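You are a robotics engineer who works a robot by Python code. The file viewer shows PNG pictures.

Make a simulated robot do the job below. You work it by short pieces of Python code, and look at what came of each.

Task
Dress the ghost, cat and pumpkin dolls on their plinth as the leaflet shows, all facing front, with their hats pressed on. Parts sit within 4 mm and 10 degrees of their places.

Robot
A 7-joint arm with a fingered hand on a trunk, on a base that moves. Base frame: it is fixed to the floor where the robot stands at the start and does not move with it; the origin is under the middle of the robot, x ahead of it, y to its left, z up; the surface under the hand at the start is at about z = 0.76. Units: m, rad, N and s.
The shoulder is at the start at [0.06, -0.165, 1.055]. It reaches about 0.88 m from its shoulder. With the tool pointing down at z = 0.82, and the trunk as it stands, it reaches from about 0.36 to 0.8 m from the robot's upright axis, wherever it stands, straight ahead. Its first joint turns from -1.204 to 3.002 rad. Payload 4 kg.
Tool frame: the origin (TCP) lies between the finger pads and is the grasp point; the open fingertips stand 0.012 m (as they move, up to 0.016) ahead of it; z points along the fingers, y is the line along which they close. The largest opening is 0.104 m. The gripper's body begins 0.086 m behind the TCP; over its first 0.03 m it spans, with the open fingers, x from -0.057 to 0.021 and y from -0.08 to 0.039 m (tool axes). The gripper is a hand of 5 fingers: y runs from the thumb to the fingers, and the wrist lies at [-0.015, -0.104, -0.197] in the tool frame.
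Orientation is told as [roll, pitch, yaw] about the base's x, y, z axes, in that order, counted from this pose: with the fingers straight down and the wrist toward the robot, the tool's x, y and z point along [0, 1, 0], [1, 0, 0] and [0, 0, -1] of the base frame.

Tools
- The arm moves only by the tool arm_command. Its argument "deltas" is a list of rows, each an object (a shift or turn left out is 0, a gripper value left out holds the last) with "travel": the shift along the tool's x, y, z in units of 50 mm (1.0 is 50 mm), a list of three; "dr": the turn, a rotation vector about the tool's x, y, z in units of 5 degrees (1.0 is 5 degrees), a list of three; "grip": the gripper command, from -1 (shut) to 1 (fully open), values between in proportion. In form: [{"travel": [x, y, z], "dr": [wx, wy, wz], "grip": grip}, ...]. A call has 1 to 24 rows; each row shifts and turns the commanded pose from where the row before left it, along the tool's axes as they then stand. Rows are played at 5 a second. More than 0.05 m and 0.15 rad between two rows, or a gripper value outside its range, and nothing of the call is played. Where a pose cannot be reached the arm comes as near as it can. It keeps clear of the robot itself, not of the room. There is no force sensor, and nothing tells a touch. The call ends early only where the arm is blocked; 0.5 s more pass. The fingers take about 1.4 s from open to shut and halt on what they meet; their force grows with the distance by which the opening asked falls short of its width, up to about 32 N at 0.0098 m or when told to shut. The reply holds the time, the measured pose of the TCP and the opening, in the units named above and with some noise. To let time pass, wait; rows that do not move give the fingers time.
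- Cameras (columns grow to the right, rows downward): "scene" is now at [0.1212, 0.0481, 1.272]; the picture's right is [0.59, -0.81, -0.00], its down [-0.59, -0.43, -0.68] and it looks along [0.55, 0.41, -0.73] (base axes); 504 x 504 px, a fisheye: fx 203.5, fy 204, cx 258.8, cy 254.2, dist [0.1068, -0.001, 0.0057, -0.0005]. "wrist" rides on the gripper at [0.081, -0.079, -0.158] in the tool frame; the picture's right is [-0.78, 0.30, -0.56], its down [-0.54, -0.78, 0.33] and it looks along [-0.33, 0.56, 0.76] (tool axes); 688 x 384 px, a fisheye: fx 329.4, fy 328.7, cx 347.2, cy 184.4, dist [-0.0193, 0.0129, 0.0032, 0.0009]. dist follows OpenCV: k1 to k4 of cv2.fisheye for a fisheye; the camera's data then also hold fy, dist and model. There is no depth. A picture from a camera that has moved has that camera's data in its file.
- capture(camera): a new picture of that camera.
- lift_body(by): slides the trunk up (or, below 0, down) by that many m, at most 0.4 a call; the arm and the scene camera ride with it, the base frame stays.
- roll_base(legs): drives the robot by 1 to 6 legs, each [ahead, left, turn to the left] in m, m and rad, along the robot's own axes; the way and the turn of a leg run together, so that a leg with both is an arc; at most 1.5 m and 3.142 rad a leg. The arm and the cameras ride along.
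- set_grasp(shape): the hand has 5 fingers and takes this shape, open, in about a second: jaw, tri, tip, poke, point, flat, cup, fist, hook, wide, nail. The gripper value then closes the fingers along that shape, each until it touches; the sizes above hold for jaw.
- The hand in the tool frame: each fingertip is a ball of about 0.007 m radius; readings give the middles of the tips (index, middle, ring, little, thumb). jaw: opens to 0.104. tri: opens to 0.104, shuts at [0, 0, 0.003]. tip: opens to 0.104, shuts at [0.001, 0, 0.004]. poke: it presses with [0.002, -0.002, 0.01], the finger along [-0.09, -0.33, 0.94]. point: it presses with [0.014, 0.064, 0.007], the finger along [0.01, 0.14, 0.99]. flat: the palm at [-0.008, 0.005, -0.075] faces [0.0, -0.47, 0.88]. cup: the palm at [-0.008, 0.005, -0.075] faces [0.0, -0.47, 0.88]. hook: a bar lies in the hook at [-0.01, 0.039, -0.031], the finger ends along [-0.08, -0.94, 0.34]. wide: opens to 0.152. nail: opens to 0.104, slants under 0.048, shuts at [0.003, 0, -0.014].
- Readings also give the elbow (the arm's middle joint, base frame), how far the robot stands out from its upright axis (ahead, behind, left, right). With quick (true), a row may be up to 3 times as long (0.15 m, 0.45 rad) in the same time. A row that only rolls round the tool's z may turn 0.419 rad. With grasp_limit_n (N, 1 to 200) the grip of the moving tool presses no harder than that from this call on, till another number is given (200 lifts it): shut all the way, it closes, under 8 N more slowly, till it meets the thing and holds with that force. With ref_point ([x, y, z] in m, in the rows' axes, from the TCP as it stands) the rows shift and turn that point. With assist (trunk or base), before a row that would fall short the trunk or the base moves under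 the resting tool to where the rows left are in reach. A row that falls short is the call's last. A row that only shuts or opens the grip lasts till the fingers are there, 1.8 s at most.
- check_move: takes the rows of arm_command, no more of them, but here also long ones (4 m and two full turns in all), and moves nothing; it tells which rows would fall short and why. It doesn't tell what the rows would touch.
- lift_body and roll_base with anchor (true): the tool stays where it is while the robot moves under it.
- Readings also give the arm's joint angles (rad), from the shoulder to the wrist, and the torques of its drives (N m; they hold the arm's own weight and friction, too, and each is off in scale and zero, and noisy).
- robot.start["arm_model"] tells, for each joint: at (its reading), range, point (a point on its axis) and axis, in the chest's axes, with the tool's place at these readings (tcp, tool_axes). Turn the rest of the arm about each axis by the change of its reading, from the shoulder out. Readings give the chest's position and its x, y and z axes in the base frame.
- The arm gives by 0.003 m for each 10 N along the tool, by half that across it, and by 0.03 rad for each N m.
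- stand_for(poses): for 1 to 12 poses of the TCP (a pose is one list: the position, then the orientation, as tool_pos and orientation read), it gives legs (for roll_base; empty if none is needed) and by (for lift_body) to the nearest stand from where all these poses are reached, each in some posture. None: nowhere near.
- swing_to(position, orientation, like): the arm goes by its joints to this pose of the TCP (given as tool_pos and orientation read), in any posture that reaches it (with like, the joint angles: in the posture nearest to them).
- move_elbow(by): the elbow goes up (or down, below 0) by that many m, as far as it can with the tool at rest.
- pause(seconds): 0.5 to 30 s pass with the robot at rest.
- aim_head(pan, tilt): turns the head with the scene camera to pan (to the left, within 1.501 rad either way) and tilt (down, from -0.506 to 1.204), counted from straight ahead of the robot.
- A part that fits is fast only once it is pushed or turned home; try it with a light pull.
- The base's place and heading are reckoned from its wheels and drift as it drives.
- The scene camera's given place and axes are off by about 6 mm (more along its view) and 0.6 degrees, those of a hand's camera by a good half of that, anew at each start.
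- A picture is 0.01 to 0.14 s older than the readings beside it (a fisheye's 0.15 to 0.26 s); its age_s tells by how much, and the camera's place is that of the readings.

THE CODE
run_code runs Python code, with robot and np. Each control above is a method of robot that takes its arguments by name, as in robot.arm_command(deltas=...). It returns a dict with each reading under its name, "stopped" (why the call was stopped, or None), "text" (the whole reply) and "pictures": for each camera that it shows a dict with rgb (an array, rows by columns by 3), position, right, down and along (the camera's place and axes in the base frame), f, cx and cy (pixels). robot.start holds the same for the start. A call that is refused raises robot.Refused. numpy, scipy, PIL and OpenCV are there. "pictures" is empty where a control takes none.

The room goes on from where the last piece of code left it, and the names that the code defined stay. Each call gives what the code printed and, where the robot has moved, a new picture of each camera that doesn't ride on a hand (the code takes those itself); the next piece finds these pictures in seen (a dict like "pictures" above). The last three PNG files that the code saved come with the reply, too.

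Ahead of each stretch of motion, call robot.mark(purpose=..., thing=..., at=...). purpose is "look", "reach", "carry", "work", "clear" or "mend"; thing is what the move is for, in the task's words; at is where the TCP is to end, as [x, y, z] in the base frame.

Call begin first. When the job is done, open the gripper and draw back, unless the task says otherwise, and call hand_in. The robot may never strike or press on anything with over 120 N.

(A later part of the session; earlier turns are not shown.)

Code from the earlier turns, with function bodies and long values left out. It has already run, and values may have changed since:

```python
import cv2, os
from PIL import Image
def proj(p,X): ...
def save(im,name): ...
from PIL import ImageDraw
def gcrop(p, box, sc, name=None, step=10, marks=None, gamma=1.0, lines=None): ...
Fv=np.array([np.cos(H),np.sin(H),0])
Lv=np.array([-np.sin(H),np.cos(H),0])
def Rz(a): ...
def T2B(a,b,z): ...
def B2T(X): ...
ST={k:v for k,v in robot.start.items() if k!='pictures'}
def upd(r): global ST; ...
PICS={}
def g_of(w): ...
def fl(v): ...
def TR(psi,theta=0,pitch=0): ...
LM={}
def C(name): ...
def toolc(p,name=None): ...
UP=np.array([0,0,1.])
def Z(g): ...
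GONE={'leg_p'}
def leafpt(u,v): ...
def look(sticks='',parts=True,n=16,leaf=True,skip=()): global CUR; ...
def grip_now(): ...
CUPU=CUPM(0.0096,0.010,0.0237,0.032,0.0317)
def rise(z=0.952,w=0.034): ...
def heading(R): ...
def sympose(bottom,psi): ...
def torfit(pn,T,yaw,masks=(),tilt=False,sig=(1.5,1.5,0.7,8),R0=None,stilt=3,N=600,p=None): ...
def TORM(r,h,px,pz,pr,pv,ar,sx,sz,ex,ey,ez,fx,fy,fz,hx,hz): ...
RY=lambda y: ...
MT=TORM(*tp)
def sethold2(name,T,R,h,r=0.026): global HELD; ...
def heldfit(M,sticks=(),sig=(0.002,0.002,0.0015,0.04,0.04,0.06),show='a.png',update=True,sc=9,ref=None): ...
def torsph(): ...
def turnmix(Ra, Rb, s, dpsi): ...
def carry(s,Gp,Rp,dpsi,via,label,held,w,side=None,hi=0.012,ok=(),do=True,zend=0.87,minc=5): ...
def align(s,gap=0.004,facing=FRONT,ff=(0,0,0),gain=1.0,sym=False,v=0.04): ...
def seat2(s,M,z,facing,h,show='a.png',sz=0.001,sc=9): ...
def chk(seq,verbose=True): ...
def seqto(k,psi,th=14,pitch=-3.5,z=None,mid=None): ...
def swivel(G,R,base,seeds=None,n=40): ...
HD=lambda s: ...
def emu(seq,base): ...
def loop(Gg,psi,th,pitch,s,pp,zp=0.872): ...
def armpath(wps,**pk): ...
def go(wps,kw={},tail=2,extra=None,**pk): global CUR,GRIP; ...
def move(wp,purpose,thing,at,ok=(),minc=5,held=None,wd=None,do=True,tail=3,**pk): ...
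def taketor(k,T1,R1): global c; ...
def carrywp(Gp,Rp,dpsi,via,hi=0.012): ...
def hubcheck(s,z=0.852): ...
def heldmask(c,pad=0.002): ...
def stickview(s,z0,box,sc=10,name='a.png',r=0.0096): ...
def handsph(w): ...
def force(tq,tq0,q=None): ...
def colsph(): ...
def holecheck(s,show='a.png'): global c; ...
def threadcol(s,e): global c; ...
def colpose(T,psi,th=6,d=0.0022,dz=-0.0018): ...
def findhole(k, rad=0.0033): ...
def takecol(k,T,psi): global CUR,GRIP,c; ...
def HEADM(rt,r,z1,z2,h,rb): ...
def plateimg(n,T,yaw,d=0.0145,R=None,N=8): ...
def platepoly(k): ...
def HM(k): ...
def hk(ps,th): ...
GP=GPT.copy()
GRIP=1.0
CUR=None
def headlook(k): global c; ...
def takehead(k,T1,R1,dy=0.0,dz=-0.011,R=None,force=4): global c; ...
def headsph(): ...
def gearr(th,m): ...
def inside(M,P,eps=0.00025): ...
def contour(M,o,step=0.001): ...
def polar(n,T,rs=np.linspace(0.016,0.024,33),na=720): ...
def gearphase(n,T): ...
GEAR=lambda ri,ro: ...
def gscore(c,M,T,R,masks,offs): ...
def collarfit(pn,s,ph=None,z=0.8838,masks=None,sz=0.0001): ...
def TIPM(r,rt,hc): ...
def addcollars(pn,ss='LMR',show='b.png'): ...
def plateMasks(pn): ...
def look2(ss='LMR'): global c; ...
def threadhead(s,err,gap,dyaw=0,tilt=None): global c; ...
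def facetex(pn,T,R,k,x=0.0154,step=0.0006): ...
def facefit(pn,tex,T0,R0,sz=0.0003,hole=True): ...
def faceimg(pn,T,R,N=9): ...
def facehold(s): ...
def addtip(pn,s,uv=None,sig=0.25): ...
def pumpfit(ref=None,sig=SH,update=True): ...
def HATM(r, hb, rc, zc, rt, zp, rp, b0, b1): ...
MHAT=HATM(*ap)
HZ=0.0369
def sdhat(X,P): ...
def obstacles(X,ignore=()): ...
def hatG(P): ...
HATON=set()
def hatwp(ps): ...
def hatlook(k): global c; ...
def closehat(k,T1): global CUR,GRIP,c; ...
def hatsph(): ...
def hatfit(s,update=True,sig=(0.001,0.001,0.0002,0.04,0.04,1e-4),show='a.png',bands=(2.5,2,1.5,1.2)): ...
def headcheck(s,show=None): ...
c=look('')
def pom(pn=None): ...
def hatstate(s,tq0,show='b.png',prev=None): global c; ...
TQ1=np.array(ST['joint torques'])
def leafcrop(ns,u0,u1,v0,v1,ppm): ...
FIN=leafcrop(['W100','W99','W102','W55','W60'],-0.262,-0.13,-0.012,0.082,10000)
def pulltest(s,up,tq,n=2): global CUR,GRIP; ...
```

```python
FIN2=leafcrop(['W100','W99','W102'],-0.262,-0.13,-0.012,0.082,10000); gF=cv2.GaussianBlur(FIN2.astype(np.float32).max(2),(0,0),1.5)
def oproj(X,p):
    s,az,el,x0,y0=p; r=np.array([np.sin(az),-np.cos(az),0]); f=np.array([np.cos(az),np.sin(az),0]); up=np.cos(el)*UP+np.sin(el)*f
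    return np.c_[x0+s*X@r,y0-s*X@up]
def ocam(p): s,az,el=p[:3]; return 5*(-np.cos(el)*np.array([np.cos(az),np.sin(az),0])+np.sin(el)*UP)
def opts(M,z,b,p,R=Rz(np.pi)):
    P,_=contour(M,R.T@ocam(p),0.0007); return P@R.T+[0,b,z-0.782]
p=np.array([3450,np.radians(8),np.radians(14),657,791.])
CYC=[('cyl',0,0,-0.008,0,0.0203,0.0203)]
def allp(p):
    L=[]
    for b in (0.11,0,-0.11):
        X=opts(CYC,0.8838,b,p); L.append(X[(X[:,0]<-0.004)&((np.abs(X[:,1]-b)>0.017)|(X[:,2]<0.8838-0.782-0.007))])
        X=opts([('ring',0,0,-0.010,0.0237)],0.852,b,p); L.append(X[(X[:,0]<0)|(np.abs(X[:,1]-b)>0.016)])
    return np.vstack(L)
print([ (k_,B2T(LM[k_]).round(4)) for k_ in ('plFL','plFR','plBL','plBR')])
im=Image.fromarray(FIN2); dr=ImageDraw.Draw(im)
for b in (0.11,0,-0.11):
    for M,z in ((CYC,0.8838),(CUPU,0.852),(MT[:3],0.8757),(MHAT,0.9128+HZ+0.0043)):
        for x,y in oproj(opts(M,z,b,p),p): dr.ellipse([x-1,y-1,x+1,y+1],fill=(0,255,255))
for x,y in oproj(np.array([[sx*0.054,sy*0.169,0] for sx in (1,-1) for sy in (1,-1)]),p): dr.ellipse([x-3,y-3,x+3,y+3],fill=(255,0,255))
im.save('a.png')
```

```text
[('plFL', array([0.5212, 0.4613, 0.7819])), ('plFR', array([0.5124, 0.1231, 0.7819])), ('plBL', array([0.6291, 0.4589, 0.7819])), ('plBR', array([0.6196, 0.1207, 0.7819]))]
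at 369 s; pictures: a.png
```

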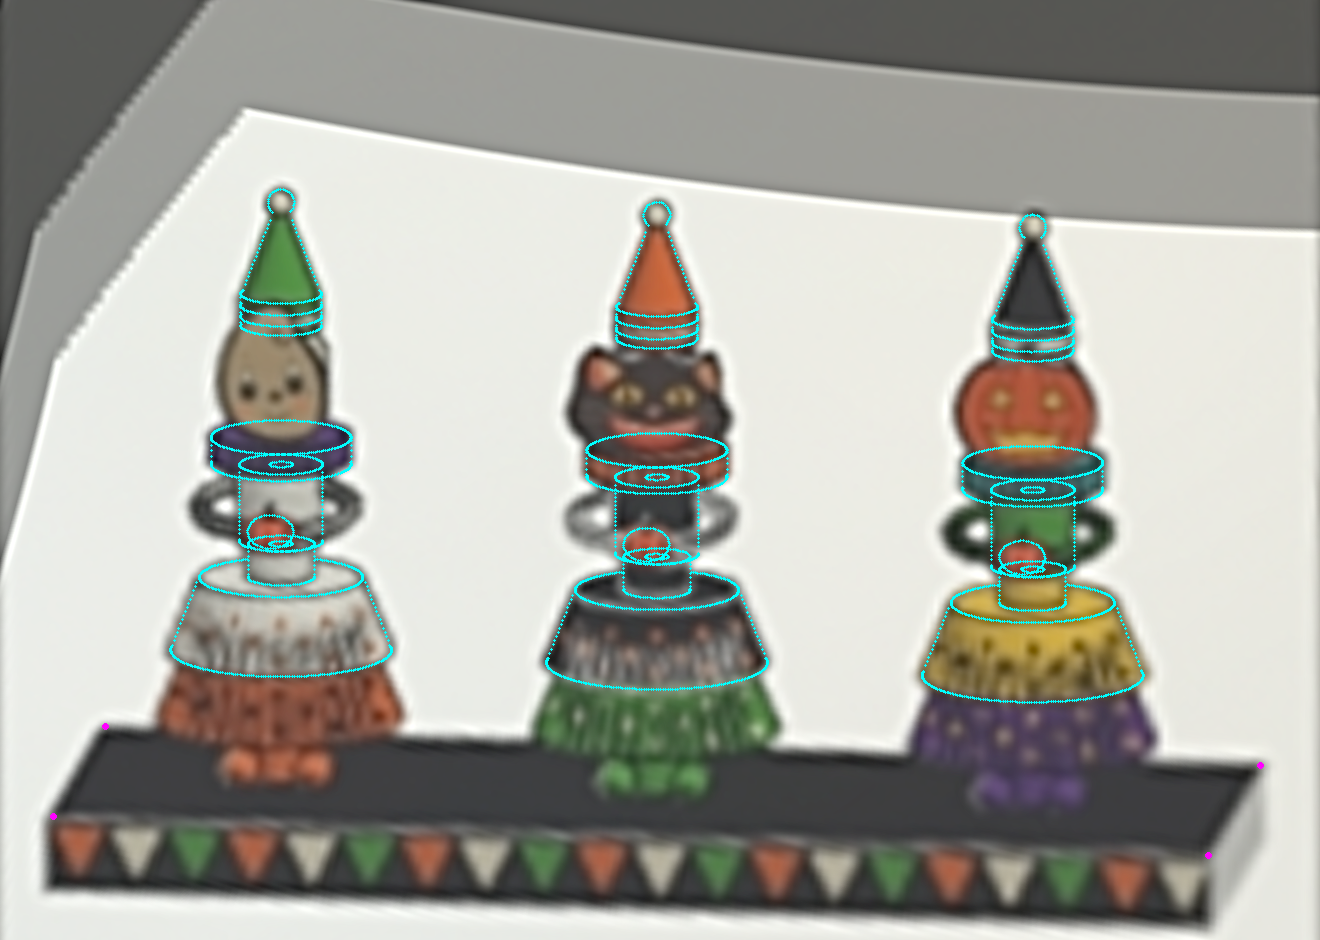

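```python
import inspect
G,R=grip_now(); print(B2T(G), heading(R), ST['width'], GP, GRIP, GONE)
print(B2T(LM['hat_o']),B2T(LM['hat_k']))
```

```text
[0.5717 0.401  0.9308] -92.07503102317202 0.0189 [0.0003 0.0004 0.003 ] -1 {'hat_g', 'leg_p', 'leg_o', 'tor_k', 'cup_o', 'leg_g', 'col_t', 'cup_y', 'cup_k', 'tor_w', 'cup_g', 'col_p', 'head_k', 'col_o', 'head_o', 'tor_g', 'head_w', 'cup_p', 'cup_w'}
[ 0.5509 -0.0874  0.806 ] [ 0.663  -0.0318  0.8059]
at 369 s; pictures: none, as the robot has not moved
```

```python
HELD=None; HATON.add('L')
_ob4=obstacles
def obstacles(X,ignore=()):
    D=_ob4(X,ignore)
    for s in HATON:
        if 'dollhat'+s in D: D['dollhat'+s]=sdhat(X,np.r_[LM['tip'+s][:2],0.9128+0.0043+HZ])
    return D
k='hat_o'; R=TR(-92,14); Gg=hatG(LM[k]); G,R0=grip_now()
wp=[(G+0.001*UP,R0,g_of(0.028)),(G+0.012*UP,R0,g_of(0.034)),rise(0.985),(T2B(np.array([0.56,0.15,0.985])) if False else None,)][:3]
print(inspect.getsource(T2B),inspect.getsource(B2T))
```

```text
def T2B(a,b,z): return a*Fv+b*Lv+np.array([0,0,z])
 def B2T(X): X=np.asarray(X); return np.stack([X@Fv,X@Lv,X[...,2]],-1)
at 369 s; pictures: none, as the robot has not moved
```

```python
wp=[(G+0.001*UP,R0,g_of(0.028)),(G+0.012*UP,R0,g_of(0.034)),rise(0.985),(T2B(0.565,0.14,0.985),R,None),(Gg+0.085*UP,R,None),(Gg+0.016*UP,R,None)]
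move(wp,'reach','orange hat',Gg,ok=[k,'dollhatL','stickL'],do=False,v=0.26)
```

```text
clearance mm,row,sphere: {'dollhatL': (4, 0.0, 0), 'dollplateL': (7, 0.0, 0), 'hat_o': (9, 16.0, 0), 'dollL7': (12, 0.0, 0), 'stickL': (13, 0.0, 0)}
arm {} q end [ 1.14  1.43 -1.35  2.15 -2.35  1.74 -0.74] 0.0
16 rows; every row is in reach
at 369 s; pictures: scene
```

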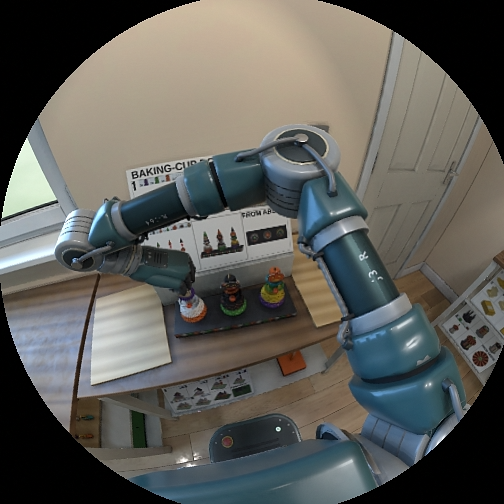

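```python
robot.mark(purpose='clear',thing='green hat',at=fl(np.r_[G[:2],0.985]))
cur0=CUR; st0=toolc(PICS[CUR],CUR)
r=upd(robot.arm_command(deltas=[Z(g_of(0.034))],grasp_limit_n=4)); GRIP=g_of(0.034); print(ST['width'])
wp=[rise(0.985),(T2B(0.565,0.14,0.985),R,None),(Gg+0.085*UP,R,None),(Gg+0.016*UP,R,None)]
move(wp,'reach','orange hat',Gg,ok=[k,'dollhatL','stickL'],v=0.26)
T1=hatlook(k)
```

```text
0.0354
clearance mm,row,sphere: {'dollhatL': (5, 0.0, 0), 'dollplateL': (8, 0.0, 0), 'hat_o': (9, 16.0, 0), 'dollL7': (13, 0.0, 0), 'stickL': (14, 0.0, 0)}
arm {} q end [ 1.14  1.43 -1.35  2.15 -2.35  1.74 -0.74] 0.0
16 rows; every row is in reach
Traceback (most recent call last):
  File "code209", line 5, in <module>
    move(wp,'reach','orange hat',Gg,ok=[k,'dollhatL','stickL'],v=0.26)
    ~~~~^^^^^^^^^^^^^^^^^^^^^^^^^^^^^^^^^^^^^^^^^^^^^^^^^^^^^^^^^^^^^^
  File "code125", line 26, in move
    robot.mark(purpose=purpose,thing=thing,at=fl(at)); go(wp,tail=tail,**pk)
                                                       ~~^^^^^^^^^^^^^^^^^^^
  File "code125", line 14, in go
    r=upd(robot.arm_command(deltas=P_,**kw)); GRIP=P_[-1]['grip']
          ~~~~~~~~~~~~~~~~~^^^^^^^^^^^^^^^^
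Refused: row 4 steps farther than a row can; nothing moved
at 370 s; pictures: scene
```

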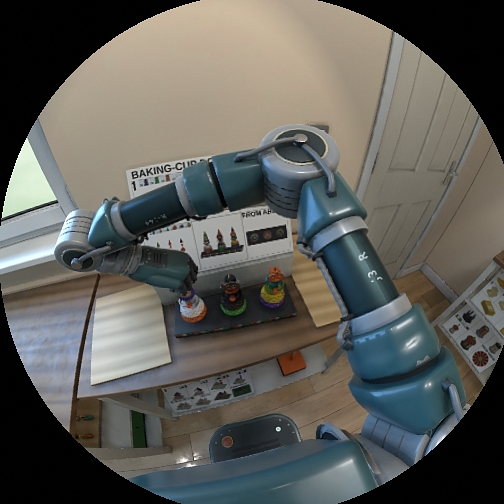

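```python
c=look(''); save(c['rgb'],'c.png'); print(B2T(grip_now()[0]))
wp=[rise(0.985),(T2B(0.565,0.14,0.985),R,None),(Gg+0.085*UP,R,None),(Gg+0.016*UP,R,None)]
move(wp,'reach','orange hat',Gg,ok=[k,'dollhatL','stickL'],v=0.24)
T1=hatlook(k)
```

```text
W129 n 22 rms/sig 0.17 pd [ 0.9 -1.1 -0.4  0.2 -0.3 -0.2] sd [0.22 0.14 0.2 ] out []
[0.5719 0.4019 0.9305]
clearance mm,row,sphere: {'dollhatL': (5, 0.0, 0), 'dollplateL': (7, 0.0, 0), 'hat_o': (9, 17.0, 0), 'dollL7': (12, 0.0, 0), 'stickL': (13, 0.0, 0)}
arm {} q end [ 1.14  1.43 -1.34  2.15 -2.35  1.74 -0.75] 0.0
17 rows; every row is in reach
rows [20] G at [ 0.5502 -0.0884  0.7922] err mm [-0.7 -1.  -2.4] w 0.0356 q [ 1.94  1.41 -2.2   2.17 -2.28  1.66 -0.65] elbow [ 0.25 -0.17  1.07]
W130 n 1 rms/sig 0.13 pd [ 0.7 -0.   0.3 -0.  -0.3  0. ] sd [0.4  0.26 0.74] out []
W130 n 2 rms/sig 1.60 pd [ 0.2  0.   1.2 -0.  -0.2 -0.3] sd [0.33 0.26 0.49] out []
top [ 0.5514 -0.0873  0.8061] tilt(a,b) [ 0. -0.] facing 346.7 rms 0.37 | top-ref [0.5 0.  0.1] bottom-ref [  0.5   0.  -36.8]
[  0.9  -1.2 -14.6]
at 375 s; pictures: scene, c.png, a.png, b.png
```

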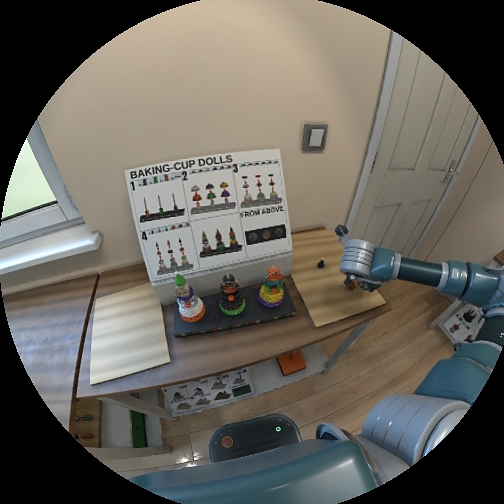

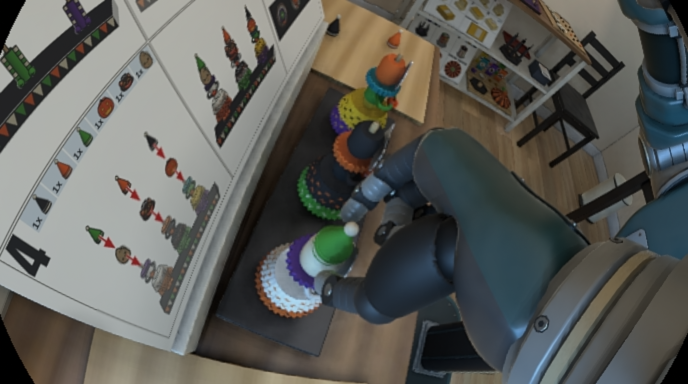

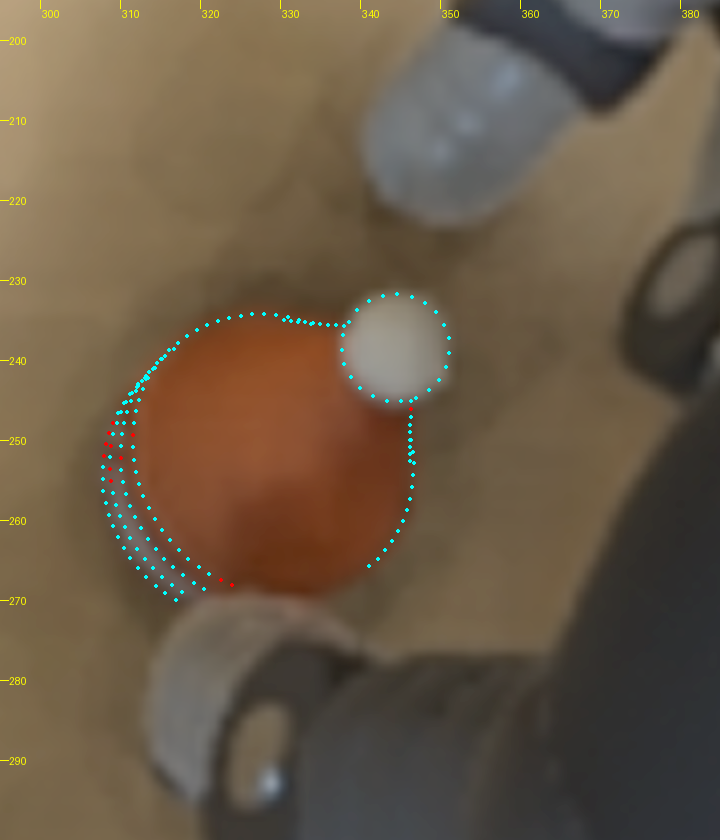

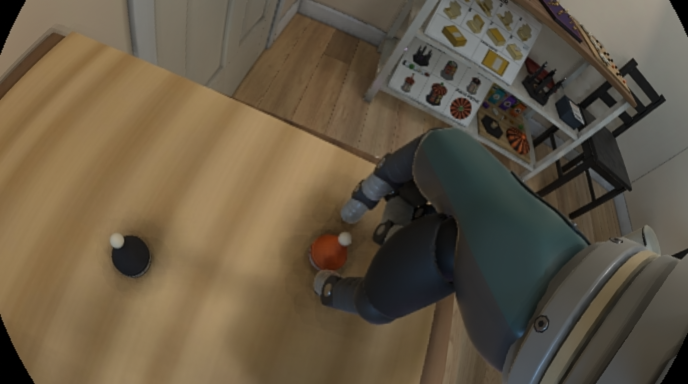

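```python
Gg=hatG(T1)-0.0003*UP
robot.mark(purpose='reach',thing='orange hat',at=fl(Gg))
go([(Gg+0.009*UP,R,g_of(0.032)),(Gg,R,None)],v=0.035,blend=0.002)
T1=hatlook(k)
```

```text
rows [5] G at [ 0.551  -0.0846  0.7784] err mm [-0.4  2.7 -0. ] w 0.0339 q [ 1.86  1.4  -2.16  2.16 -2.3   1.64 -0.62] elbow [ 0.25 -0.17  1.06]
W131 n 1 rms/sig 0.18 pd [ 0.5 -0.9  0.3 -0.3 -0.2 -0.1] sd [0.41 0.24 0.73] out []
W131 n 2 rms/sig 0.16 pd [ 0.3 -0.9  0.7 -0.4 -0.2 -0.2] sd [0.23 0.23 0.28] out []
top [ 0.5511 -0.0869  0.8063] tilt(a,b) [ 0. -0.] facing 346.7 rms 0.43 | top-ref [0.2 0.5 0.3] bottom-ref [  0.2   0.5 -36.6]
[ 0.   1.3 -0.2]
at 376 s; pictures: scene, a.png, b.png
```

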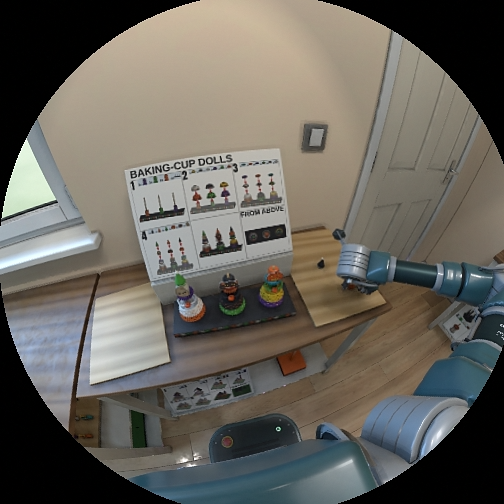

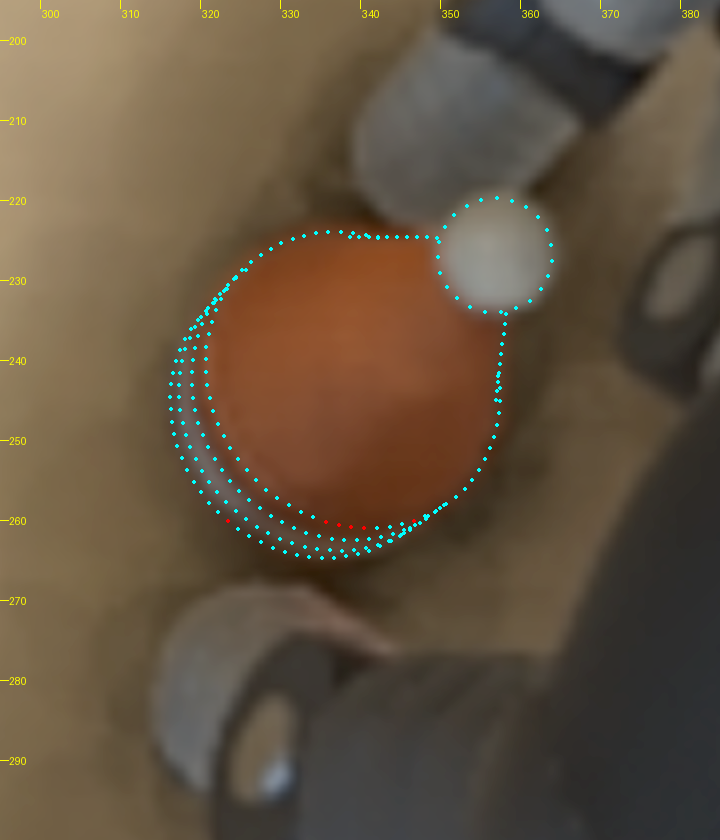

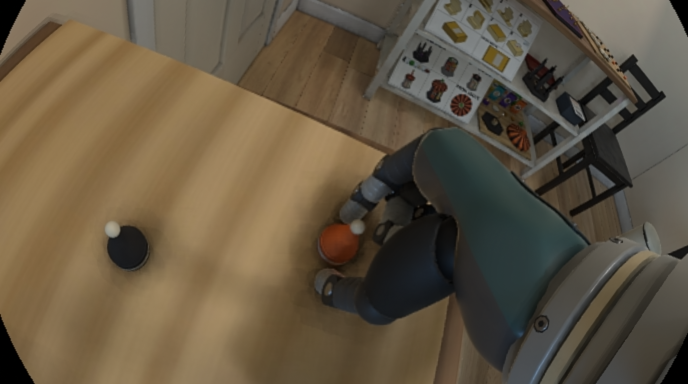

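```python
closehat(k,T1)
s='M'
Gp,Rp=sympose(LM['tip'+s]+0.0078*UP,-92); G,R=grip_now(); print(B2T(Gp),heading(Rp),heading(R))
dp=heading(Rp)-heading(R)
via=[(G+0.06*UP,0),(T2B(0.553,-0.02,0.955),0.3),(T2B(0.565,0.16,0.972),0.8),(Gp+0.020*UP-0.035*Lv,0.98)]
wp=carrywp(Gp,Rp,dp,via,0.009)
move(wp,'carry','orange hat',Gp,held=hatsph(),wd=0.024,ok=['stick'+s,'dollplate'+s],v=0.24,acc=0.4,blend=0.02,do=False)
```

```text
W132 n 1 rms/sig 0.24 pd [ 0.8 -1.1  0.4 -0.4 -0.3 -0.2] sd [0.41 0.24 0.73] out []
top [ 0.5519 -0.0832  0.8065] tilt(a,b) [-0.4  1.7] facing 346.7 rms 0.38 | top-ref [0.8 3.7 0.2] bottom-ref [  1.1   2.6 -36.7]
[ 0.5 -2.   0.2] 0.0208 [0.0009, 0.015, 0.004] [-0.0003, -0.0191, 0.0027]
[0.57   0.2893 0.9411] -91.99775978597543 -92.40215413415228
clearance mm,row,sphere: {'table': (1, 0.0, 69), 'stickM': (3, 15.0, 69), 'dollM7': (17, 15.0, 69), 'dollplateM': (18, 15.0, 69)}
arm {} q end [ 2.21  0.23 -1.98  1.9  -1.28  1.79 -0.01] 0.0
15 rows; every row is in reach
at 377 s; pictures: scene, a.png
```

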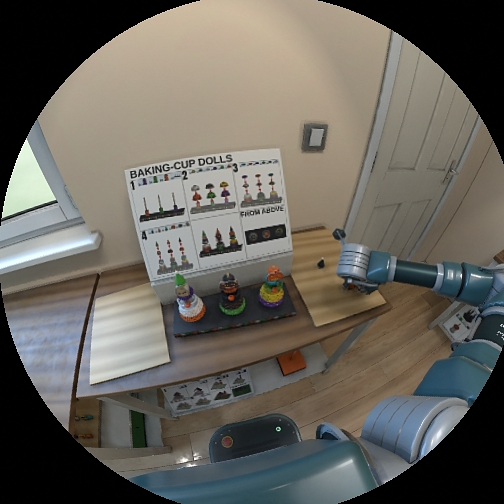

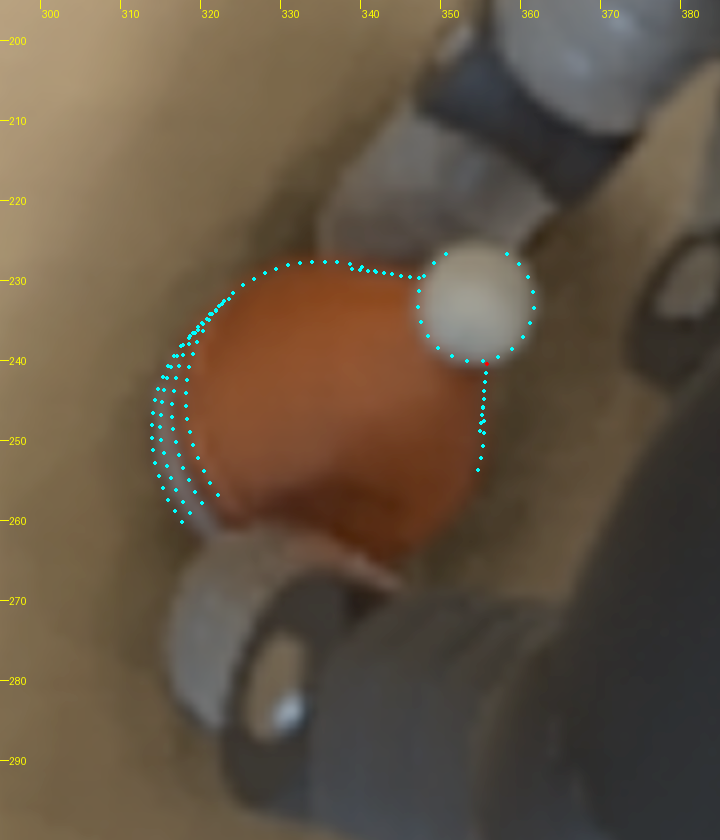

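```python
move(wp,'carry','orange hat',Gp-0.015*UP,held=hatsph(),wd=0.024,ok=['stick'+s,'dollplate'+s],v=0.24,acc=0.4,blend=0.02)
c=look(''); Tc,Rc,e=hatfit(s); print('e',np.round(e*1e3,1)); headcheck(s,show='b.png'); save(c['rgb'],'c.png')
```

```text
clearance mm,row,sphere: {'table': (1, 0.0, 69), 'stickM': (3, 15.0, 69), 'dollM7': (17, 15.0, 69), 'dollplateM': (18, 15.0, 69)}
arm {} q end [ 2.21  0.23 -1.98  1.9  -1.28  1.79 -0.01] 0.0
15 rows; every row is in reach
rows [18] G at [0.5698 0.2913 0.9414] err mm [-0.2  2.   0.2] w 0.0188 q [ 2.25  0.22 -2.02  1.93 -1.25  1.74  0.  ] elbow [0.45 0.1  1.26]
W133 n 23 rms/sig 0.23 pd [ 1.  -1.8 -0.4 -0.6  0.  -0. ] sd [0.2  0.16 0.15] out []
top [0.5714 0.2893 0.9689] tilt(a,b) [-1.1 -1.3] facing 347.2 rms 0.39 | top-ref [ 0.8 -1.9 44.8] bottom-ref [ 1.5 -1.1  7.9]
  slip [ 0.5 -1.9  0.2] rot [ 1.5 -0.9 -0. ] 0.0188
e [ 1.5 -1.1  7.9]
head off [-0.5 -0.9  0. ] 0.2
at 381 s; pictures: scene, a.png, b.png, c.png
```

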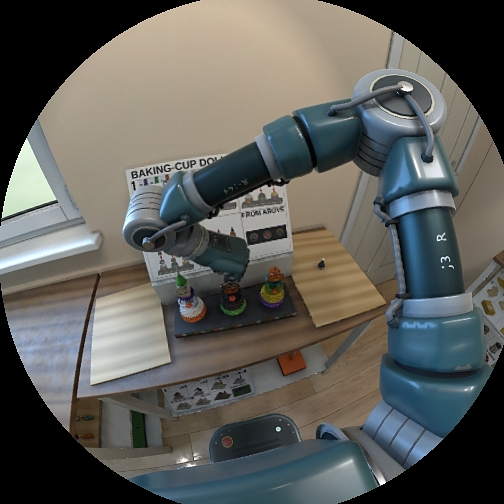

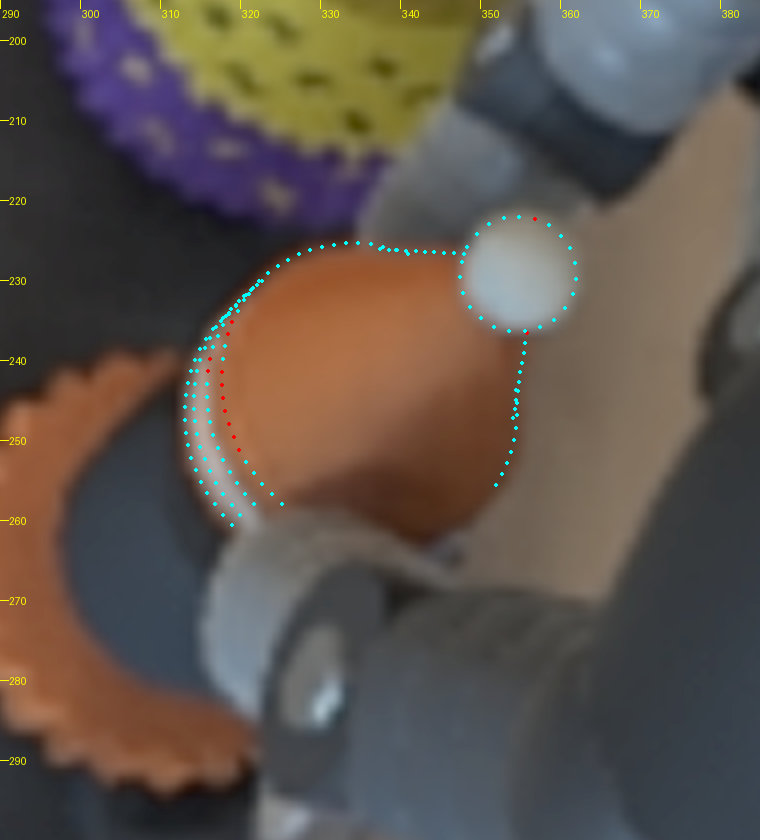

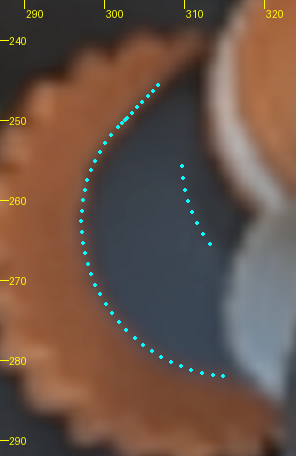

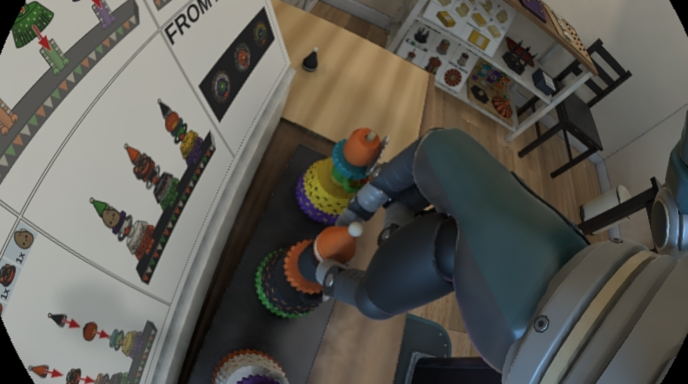

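```python
align(s,0.0048,sym=True,gain=0.9,ff=(-0.0002,-0.0004,0))
c=look(''); Tc,Rc,e=hatfit(s); print('e',np.round(e*1e3,1)); headcheck(s,show='b.png'); tq0=list(ST['joint torques']); c0=c
```

```text
rows [5] G at [0.5669 0.2929 0.9367] err mm [-2.1  2.9 -1.6] w 0.0185 q [ 2.24  0.2  -2.02  1.92 -1.24  1.76 -0.01] elbow [0.45 0.11 1.26]
W134 n 23 rms/sig 0.32 pd [ 0.9 -2.2  1.3  0.2 -0.3  0.6] sd [0.2  0.16 0.15] out []
top [0.5692 0.2927 0.9658] tilt(a,b) [1.1 1.8] facing 347.2 rms 0.33 | top-ref [-1.4  1.4 41.7] bottom-ref [-2.1  0.3  4.9]
  slip [0.2 1.3 0.1] rot [-1.8  0.9  0. ] 0.0185
e [-2.1  0.3  4.9]
head off [-0.5 -1.   0. ] 0.22
at 382 s; pictures: scene, a.png, b.png
```

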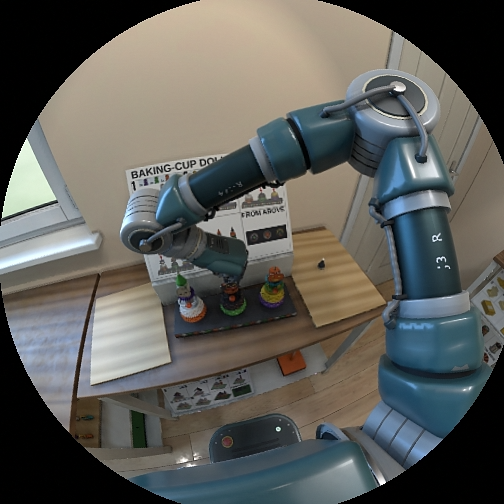

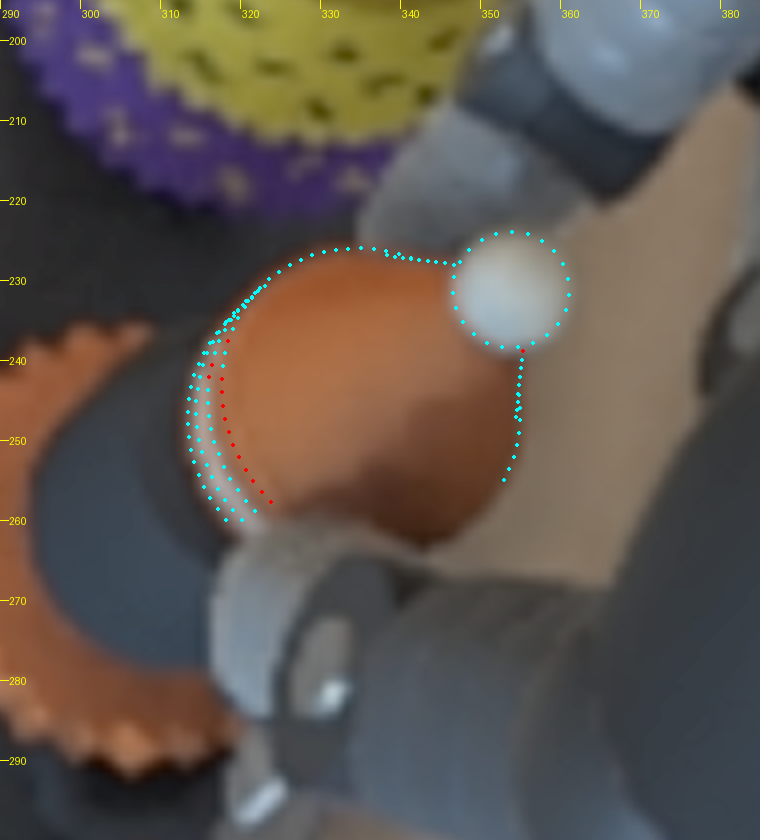

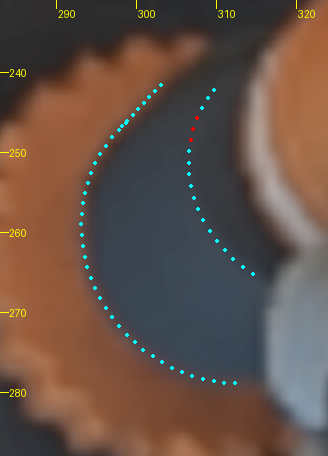

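```python
print(ST['fingertips'][0],ST['fingertips'][4])
c=look(''); Tc,Rc,e=hatfit(s); print('e',np.round(e*1e3,1)); headcheck(s)
```

```text
[0.001, 0.0164, 0.0042] [-0.0003, -0.0191, 0.0027]
W135 n 23 rms/sig 0.32 pd [ 0.9 -2.2  1.3  0.2 -0.3  0.6] sd [0.2  0.16 0.15] out []
top [0.5692 0.2927 0.9659] tilt(a,b) [1.1 1.9] facing 347.2 rms 0.32 | top-ref [-1.4  1.5 41.8] bottom-ref [-2.1  0.3  5. ]
  slip [0.  0.1 0.1] rot [-0.1  0.   0. ] 0.0185
e [-2.1  0.3  5. ]
head off [-0.5 -1.   0. ] 0.24
at 382 s; pictures: a.png
```

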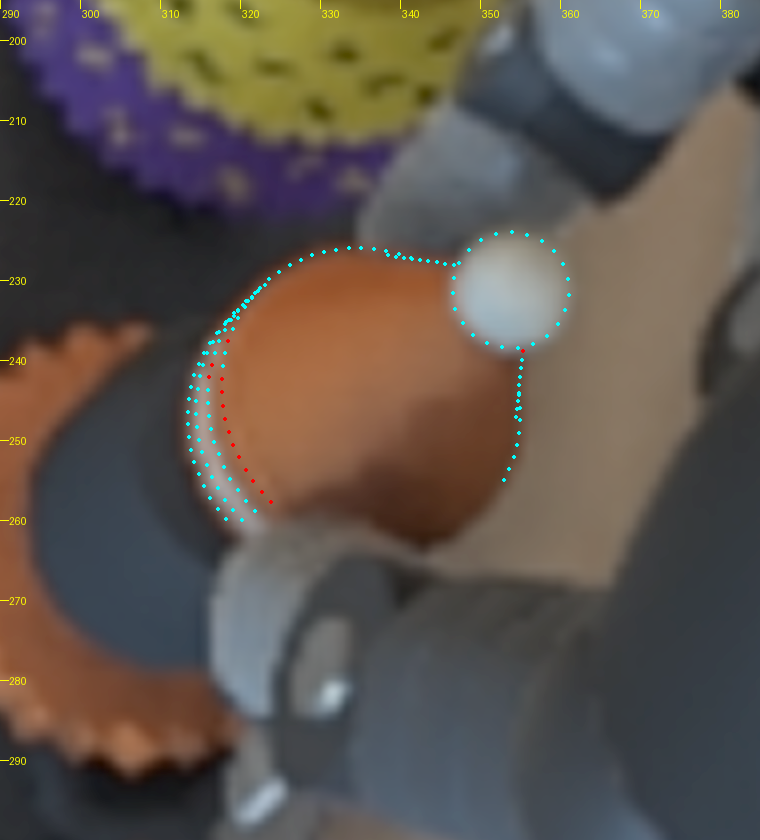

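```python
G,R=grip_now()
go([(G+0.0015*Fv-0.0007*Lv-0.0015*UP,R,-1)],v=0.02,acc=0.1,vend=0.15,blend=0.001,tail=3)
c=look(''); Tc,Rc,e=hatfit(s); print('e',np.round(e*1e3,1)); headcheck(s,show='b.png'); tq0=list(ST['joint torques']); c0=c
```

```text
rows [5] G at [0.5682 0.291  0.9372] err mm [-0.6  1.1  0.7] w 0.0185 q [ 2.24  0.2  -2.03  1.91 -1.24  1.76 -0.01] elbow [0.45 0.1  1.26]
W136 n 23 rms/sig 0.27 pd [ 1.1 -1.6 -0.5 -0.4 -0.1 -1.5] sd [0.2  0.15 0.14] out []
top [0.5698 0.291  0.9648] tilt(a,b) [-0.4  1.5] facing 347.2 rms 0.37 | top-ref [-0.7 -0.2 40.7] bottom-ref [-0.5 -1.2  3.8]
  slip [-0.8 -0.2  0.1] rot [ 0.3 -1.5  0. ] 0.0185
e [-0.5 -1.2  3.8]
head off [-0.6 -0.9  0. ] 0.21
at 383 s; pictures: scene, a.png, b.png
```

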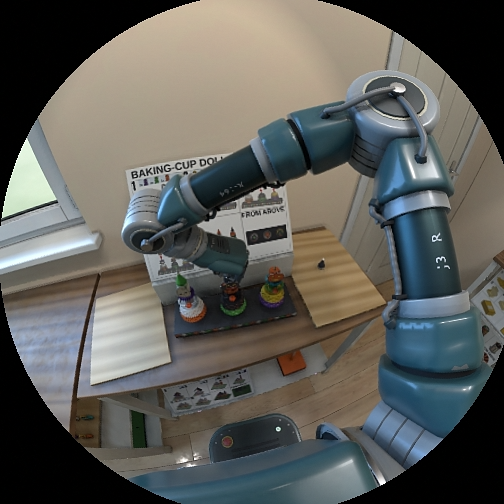

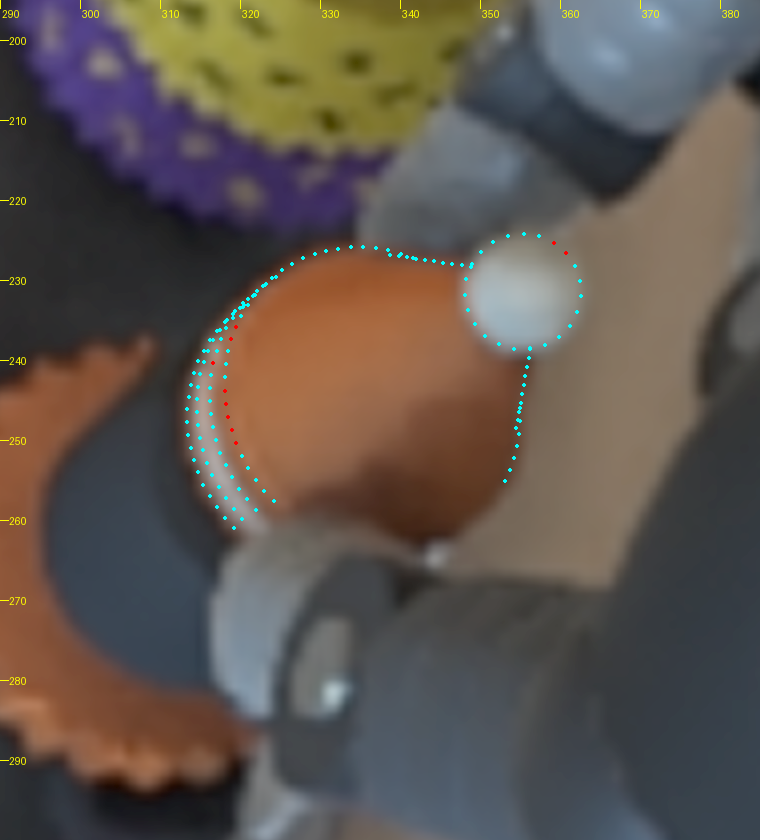

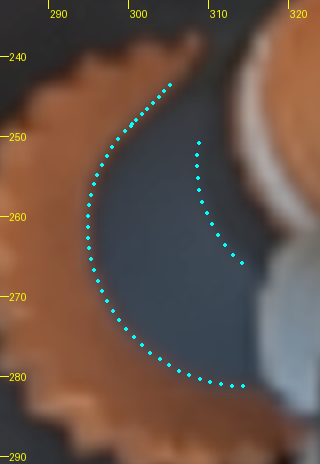

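```python
G,R=grip_now()
go([(G+0.0002*Fv+0.0004*Lv-0.001*UP,R,-1),(G+0.0002*Fv+0.0004*Lv-0.0095*UP,R,-1)],v=0.015,acc=0.1,vend=0.15,blend=0.001,tail=3)
hatstate(s,tq0,prev=c0); c1=c
```

```text
rows [7] G at [0.568  0.291  0.9273] err mm [-1.   1.5  0.1] w 0.0182 q [ 2.22  0.2  -2.04  1.92 -1.25  1.74  0.  ] elbow [0.45 0.11 1.25]
W137 n 21 rms/sig 0.24 pd [ 1.8 -1.2 -0.1  0.4 -0.4 -0.6] sd [0.2  0.16 0.16] out []
gap to head by pompom / base: ['4.9 (side 0.3)', '4.9 (side 0.3)'] | hand-side bottom [ 0.2 -0.7  5.6] pompom px [354.6 230.9] w 0.0182 rms 0.37 tilt [0.4 0.9]
F on hand (a,b,z) [ 2.8  1.5 -0.7] res [-0.52 -0.22  0.37  0.28 -0.04  0.04  0.03] Jz [-0.38 -0.08 -0.18  0.14  0.06 -0.1  -0.02]
[0.0013, 0.0152, 0.0041] [0.0008, -0.0186, 0.0028]
at 385 s; pictures: scene, a.png, b.png
```

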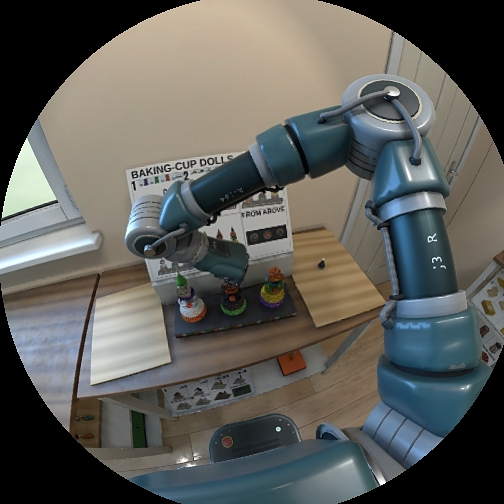

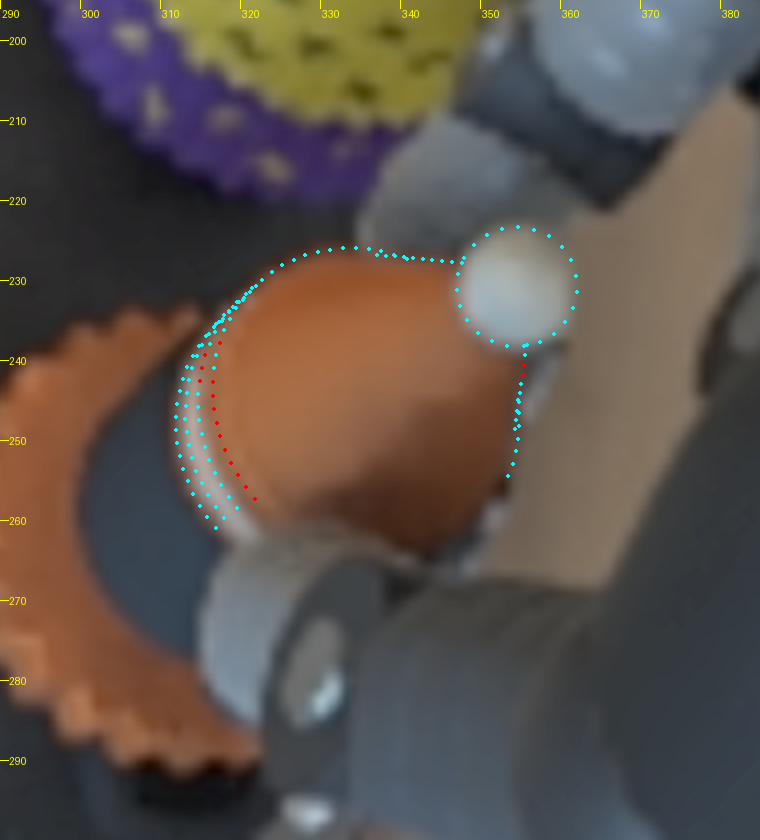

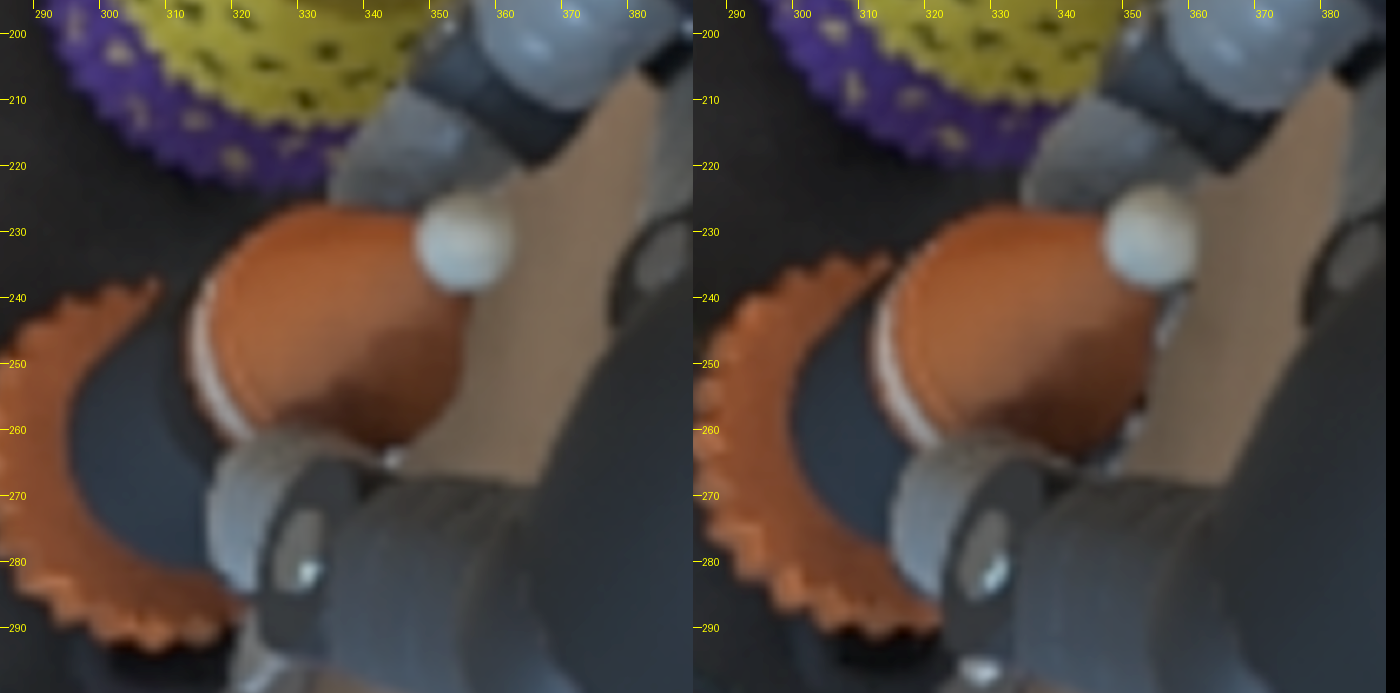

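```python
G,R=grip_now(); tq1=list(ST['joint torques'])
robot.mark(purpose='work',thing='orange hat',at=fl(G-0.003*UP))
go([(G-0.0085*UP,R,-1)],kw={'grasp_limit_n':12},v=0.012,acc=0.1,vend=0.15,blend=0.001,tail=3)
hatstate(s,tq0,prev=c1); c2=c; print(B2T(grip_now()[0]-G)*1e3)
```

```text
rows [7] G at [0.5686 0.2911 0.9241] err mm [-0.8  1.5  5.4] w 0.0192 q [ 2.22  0.19 -2.04  1.92 -1.26  1.74  0.01] elbow [0.46 0.11 1.25]
W138 n 21 rms/sig 0.20 pd [ 1.1 -1.  -0.5  0.  -0.1 -0.6] sd [0.19 0.16 0.15] out []
gap to head by pompom / base: ['4.1 (side 0.2)', '4.3 (side 0.5)'] | hand-side bottom [ 0.2 -0.5  1.9] pompom px [356.8 228.7] w 0.0192 rms 0.41 tilt [-0.1  0.9]
F on hand (a,b,z) [ 1.4 -1.7 12.3] res [ 1.34 -0.03 -0.9  -0.16  0.08 -0.09  0.05] Jz [-0.39 -0.08 -0.18  0.13  0.06 -0.1  -0.02]
[0.0009, 0.0132, 0.004] [0.0004, -0.018, 0.0028]
[-0.0371  0.249  -3.6864]
at 386 s; pictures: scene, a.png, b.png
```

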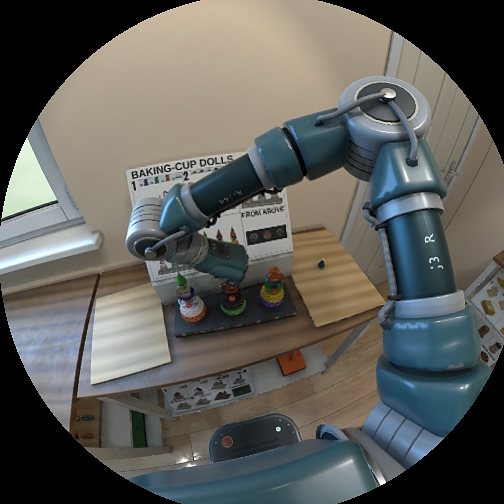

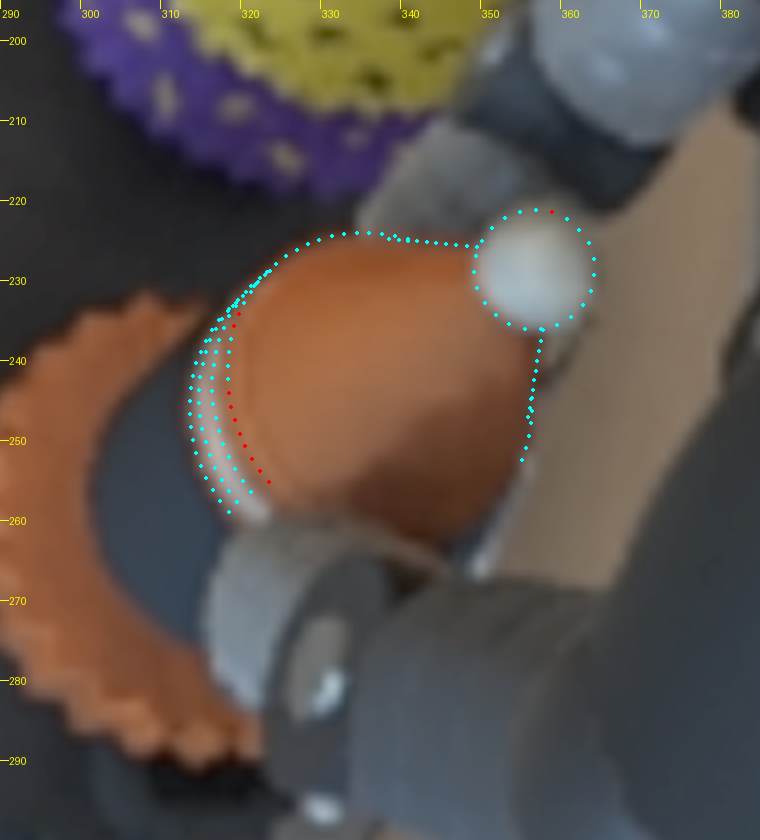

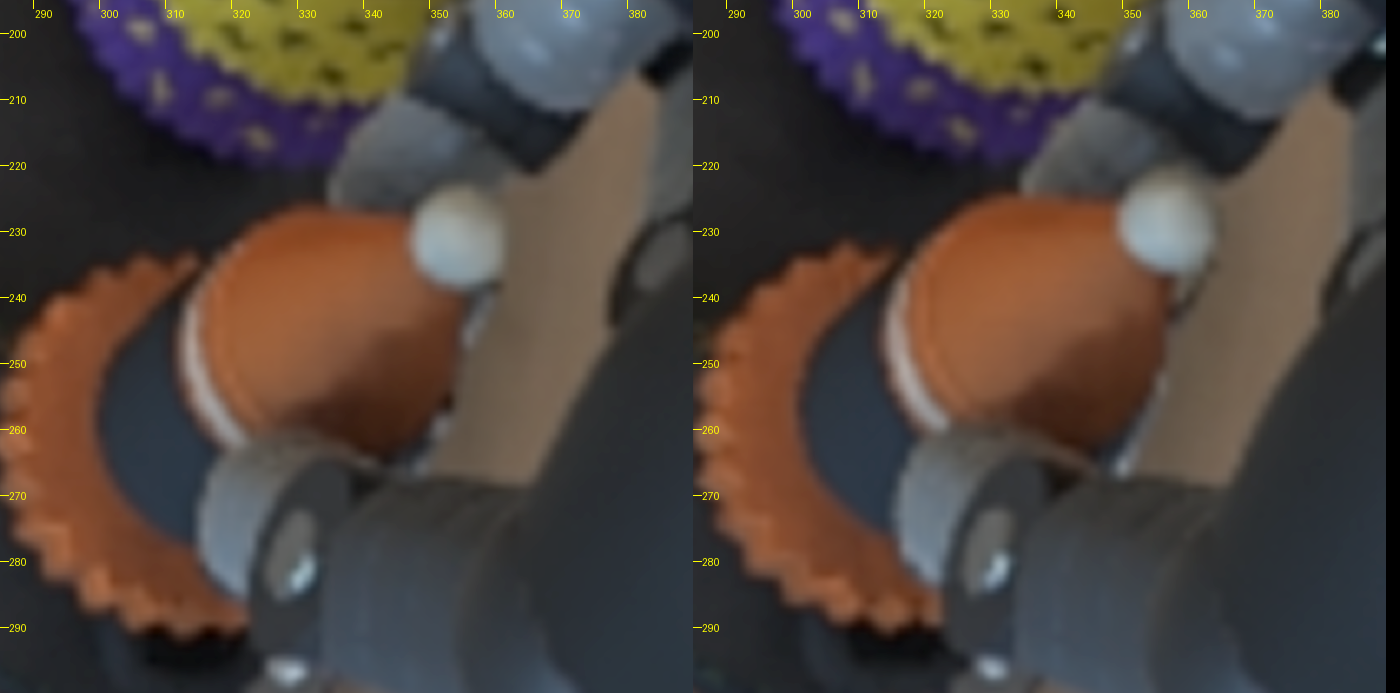

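```python
G,R=grip_now(); robot.mark(purpose='work',thing='orange hat',at=fl(G+0.007*UP))
pulltest(s,0.0115,tq0)
```

```text
W139 n 21 rms/sig 0.22 pd [ 0.4 -0.6  1.   0.2 -0.  -0.4] sd [0.2  0.17 0.16] out []
gap to head by pompom / base: ['4.3 (side 0.4)', '3.9 (side 0.6)'] | hand-side bottom [-0.6 -0.4  8.3] pompom px [350.9 231.6] w 0.0192 rms 0.39 tilt [-0.2  0.4]
F on hand (a,b,z) [-3.1  0.3 -0.5] res [-0.72 -0.47  0.43  0.12 -0.07  0.07 -0.06] Jz [-0.38 -0.08 -0.18  0.14  0.06 -0.1  -0.02]
[0.0013, 0.0161, 0.0042] [-0.0016, -0.0196, 0.0024]
hand rose 6.4
at 388 s; pictures: scene, a.png, b.png
```

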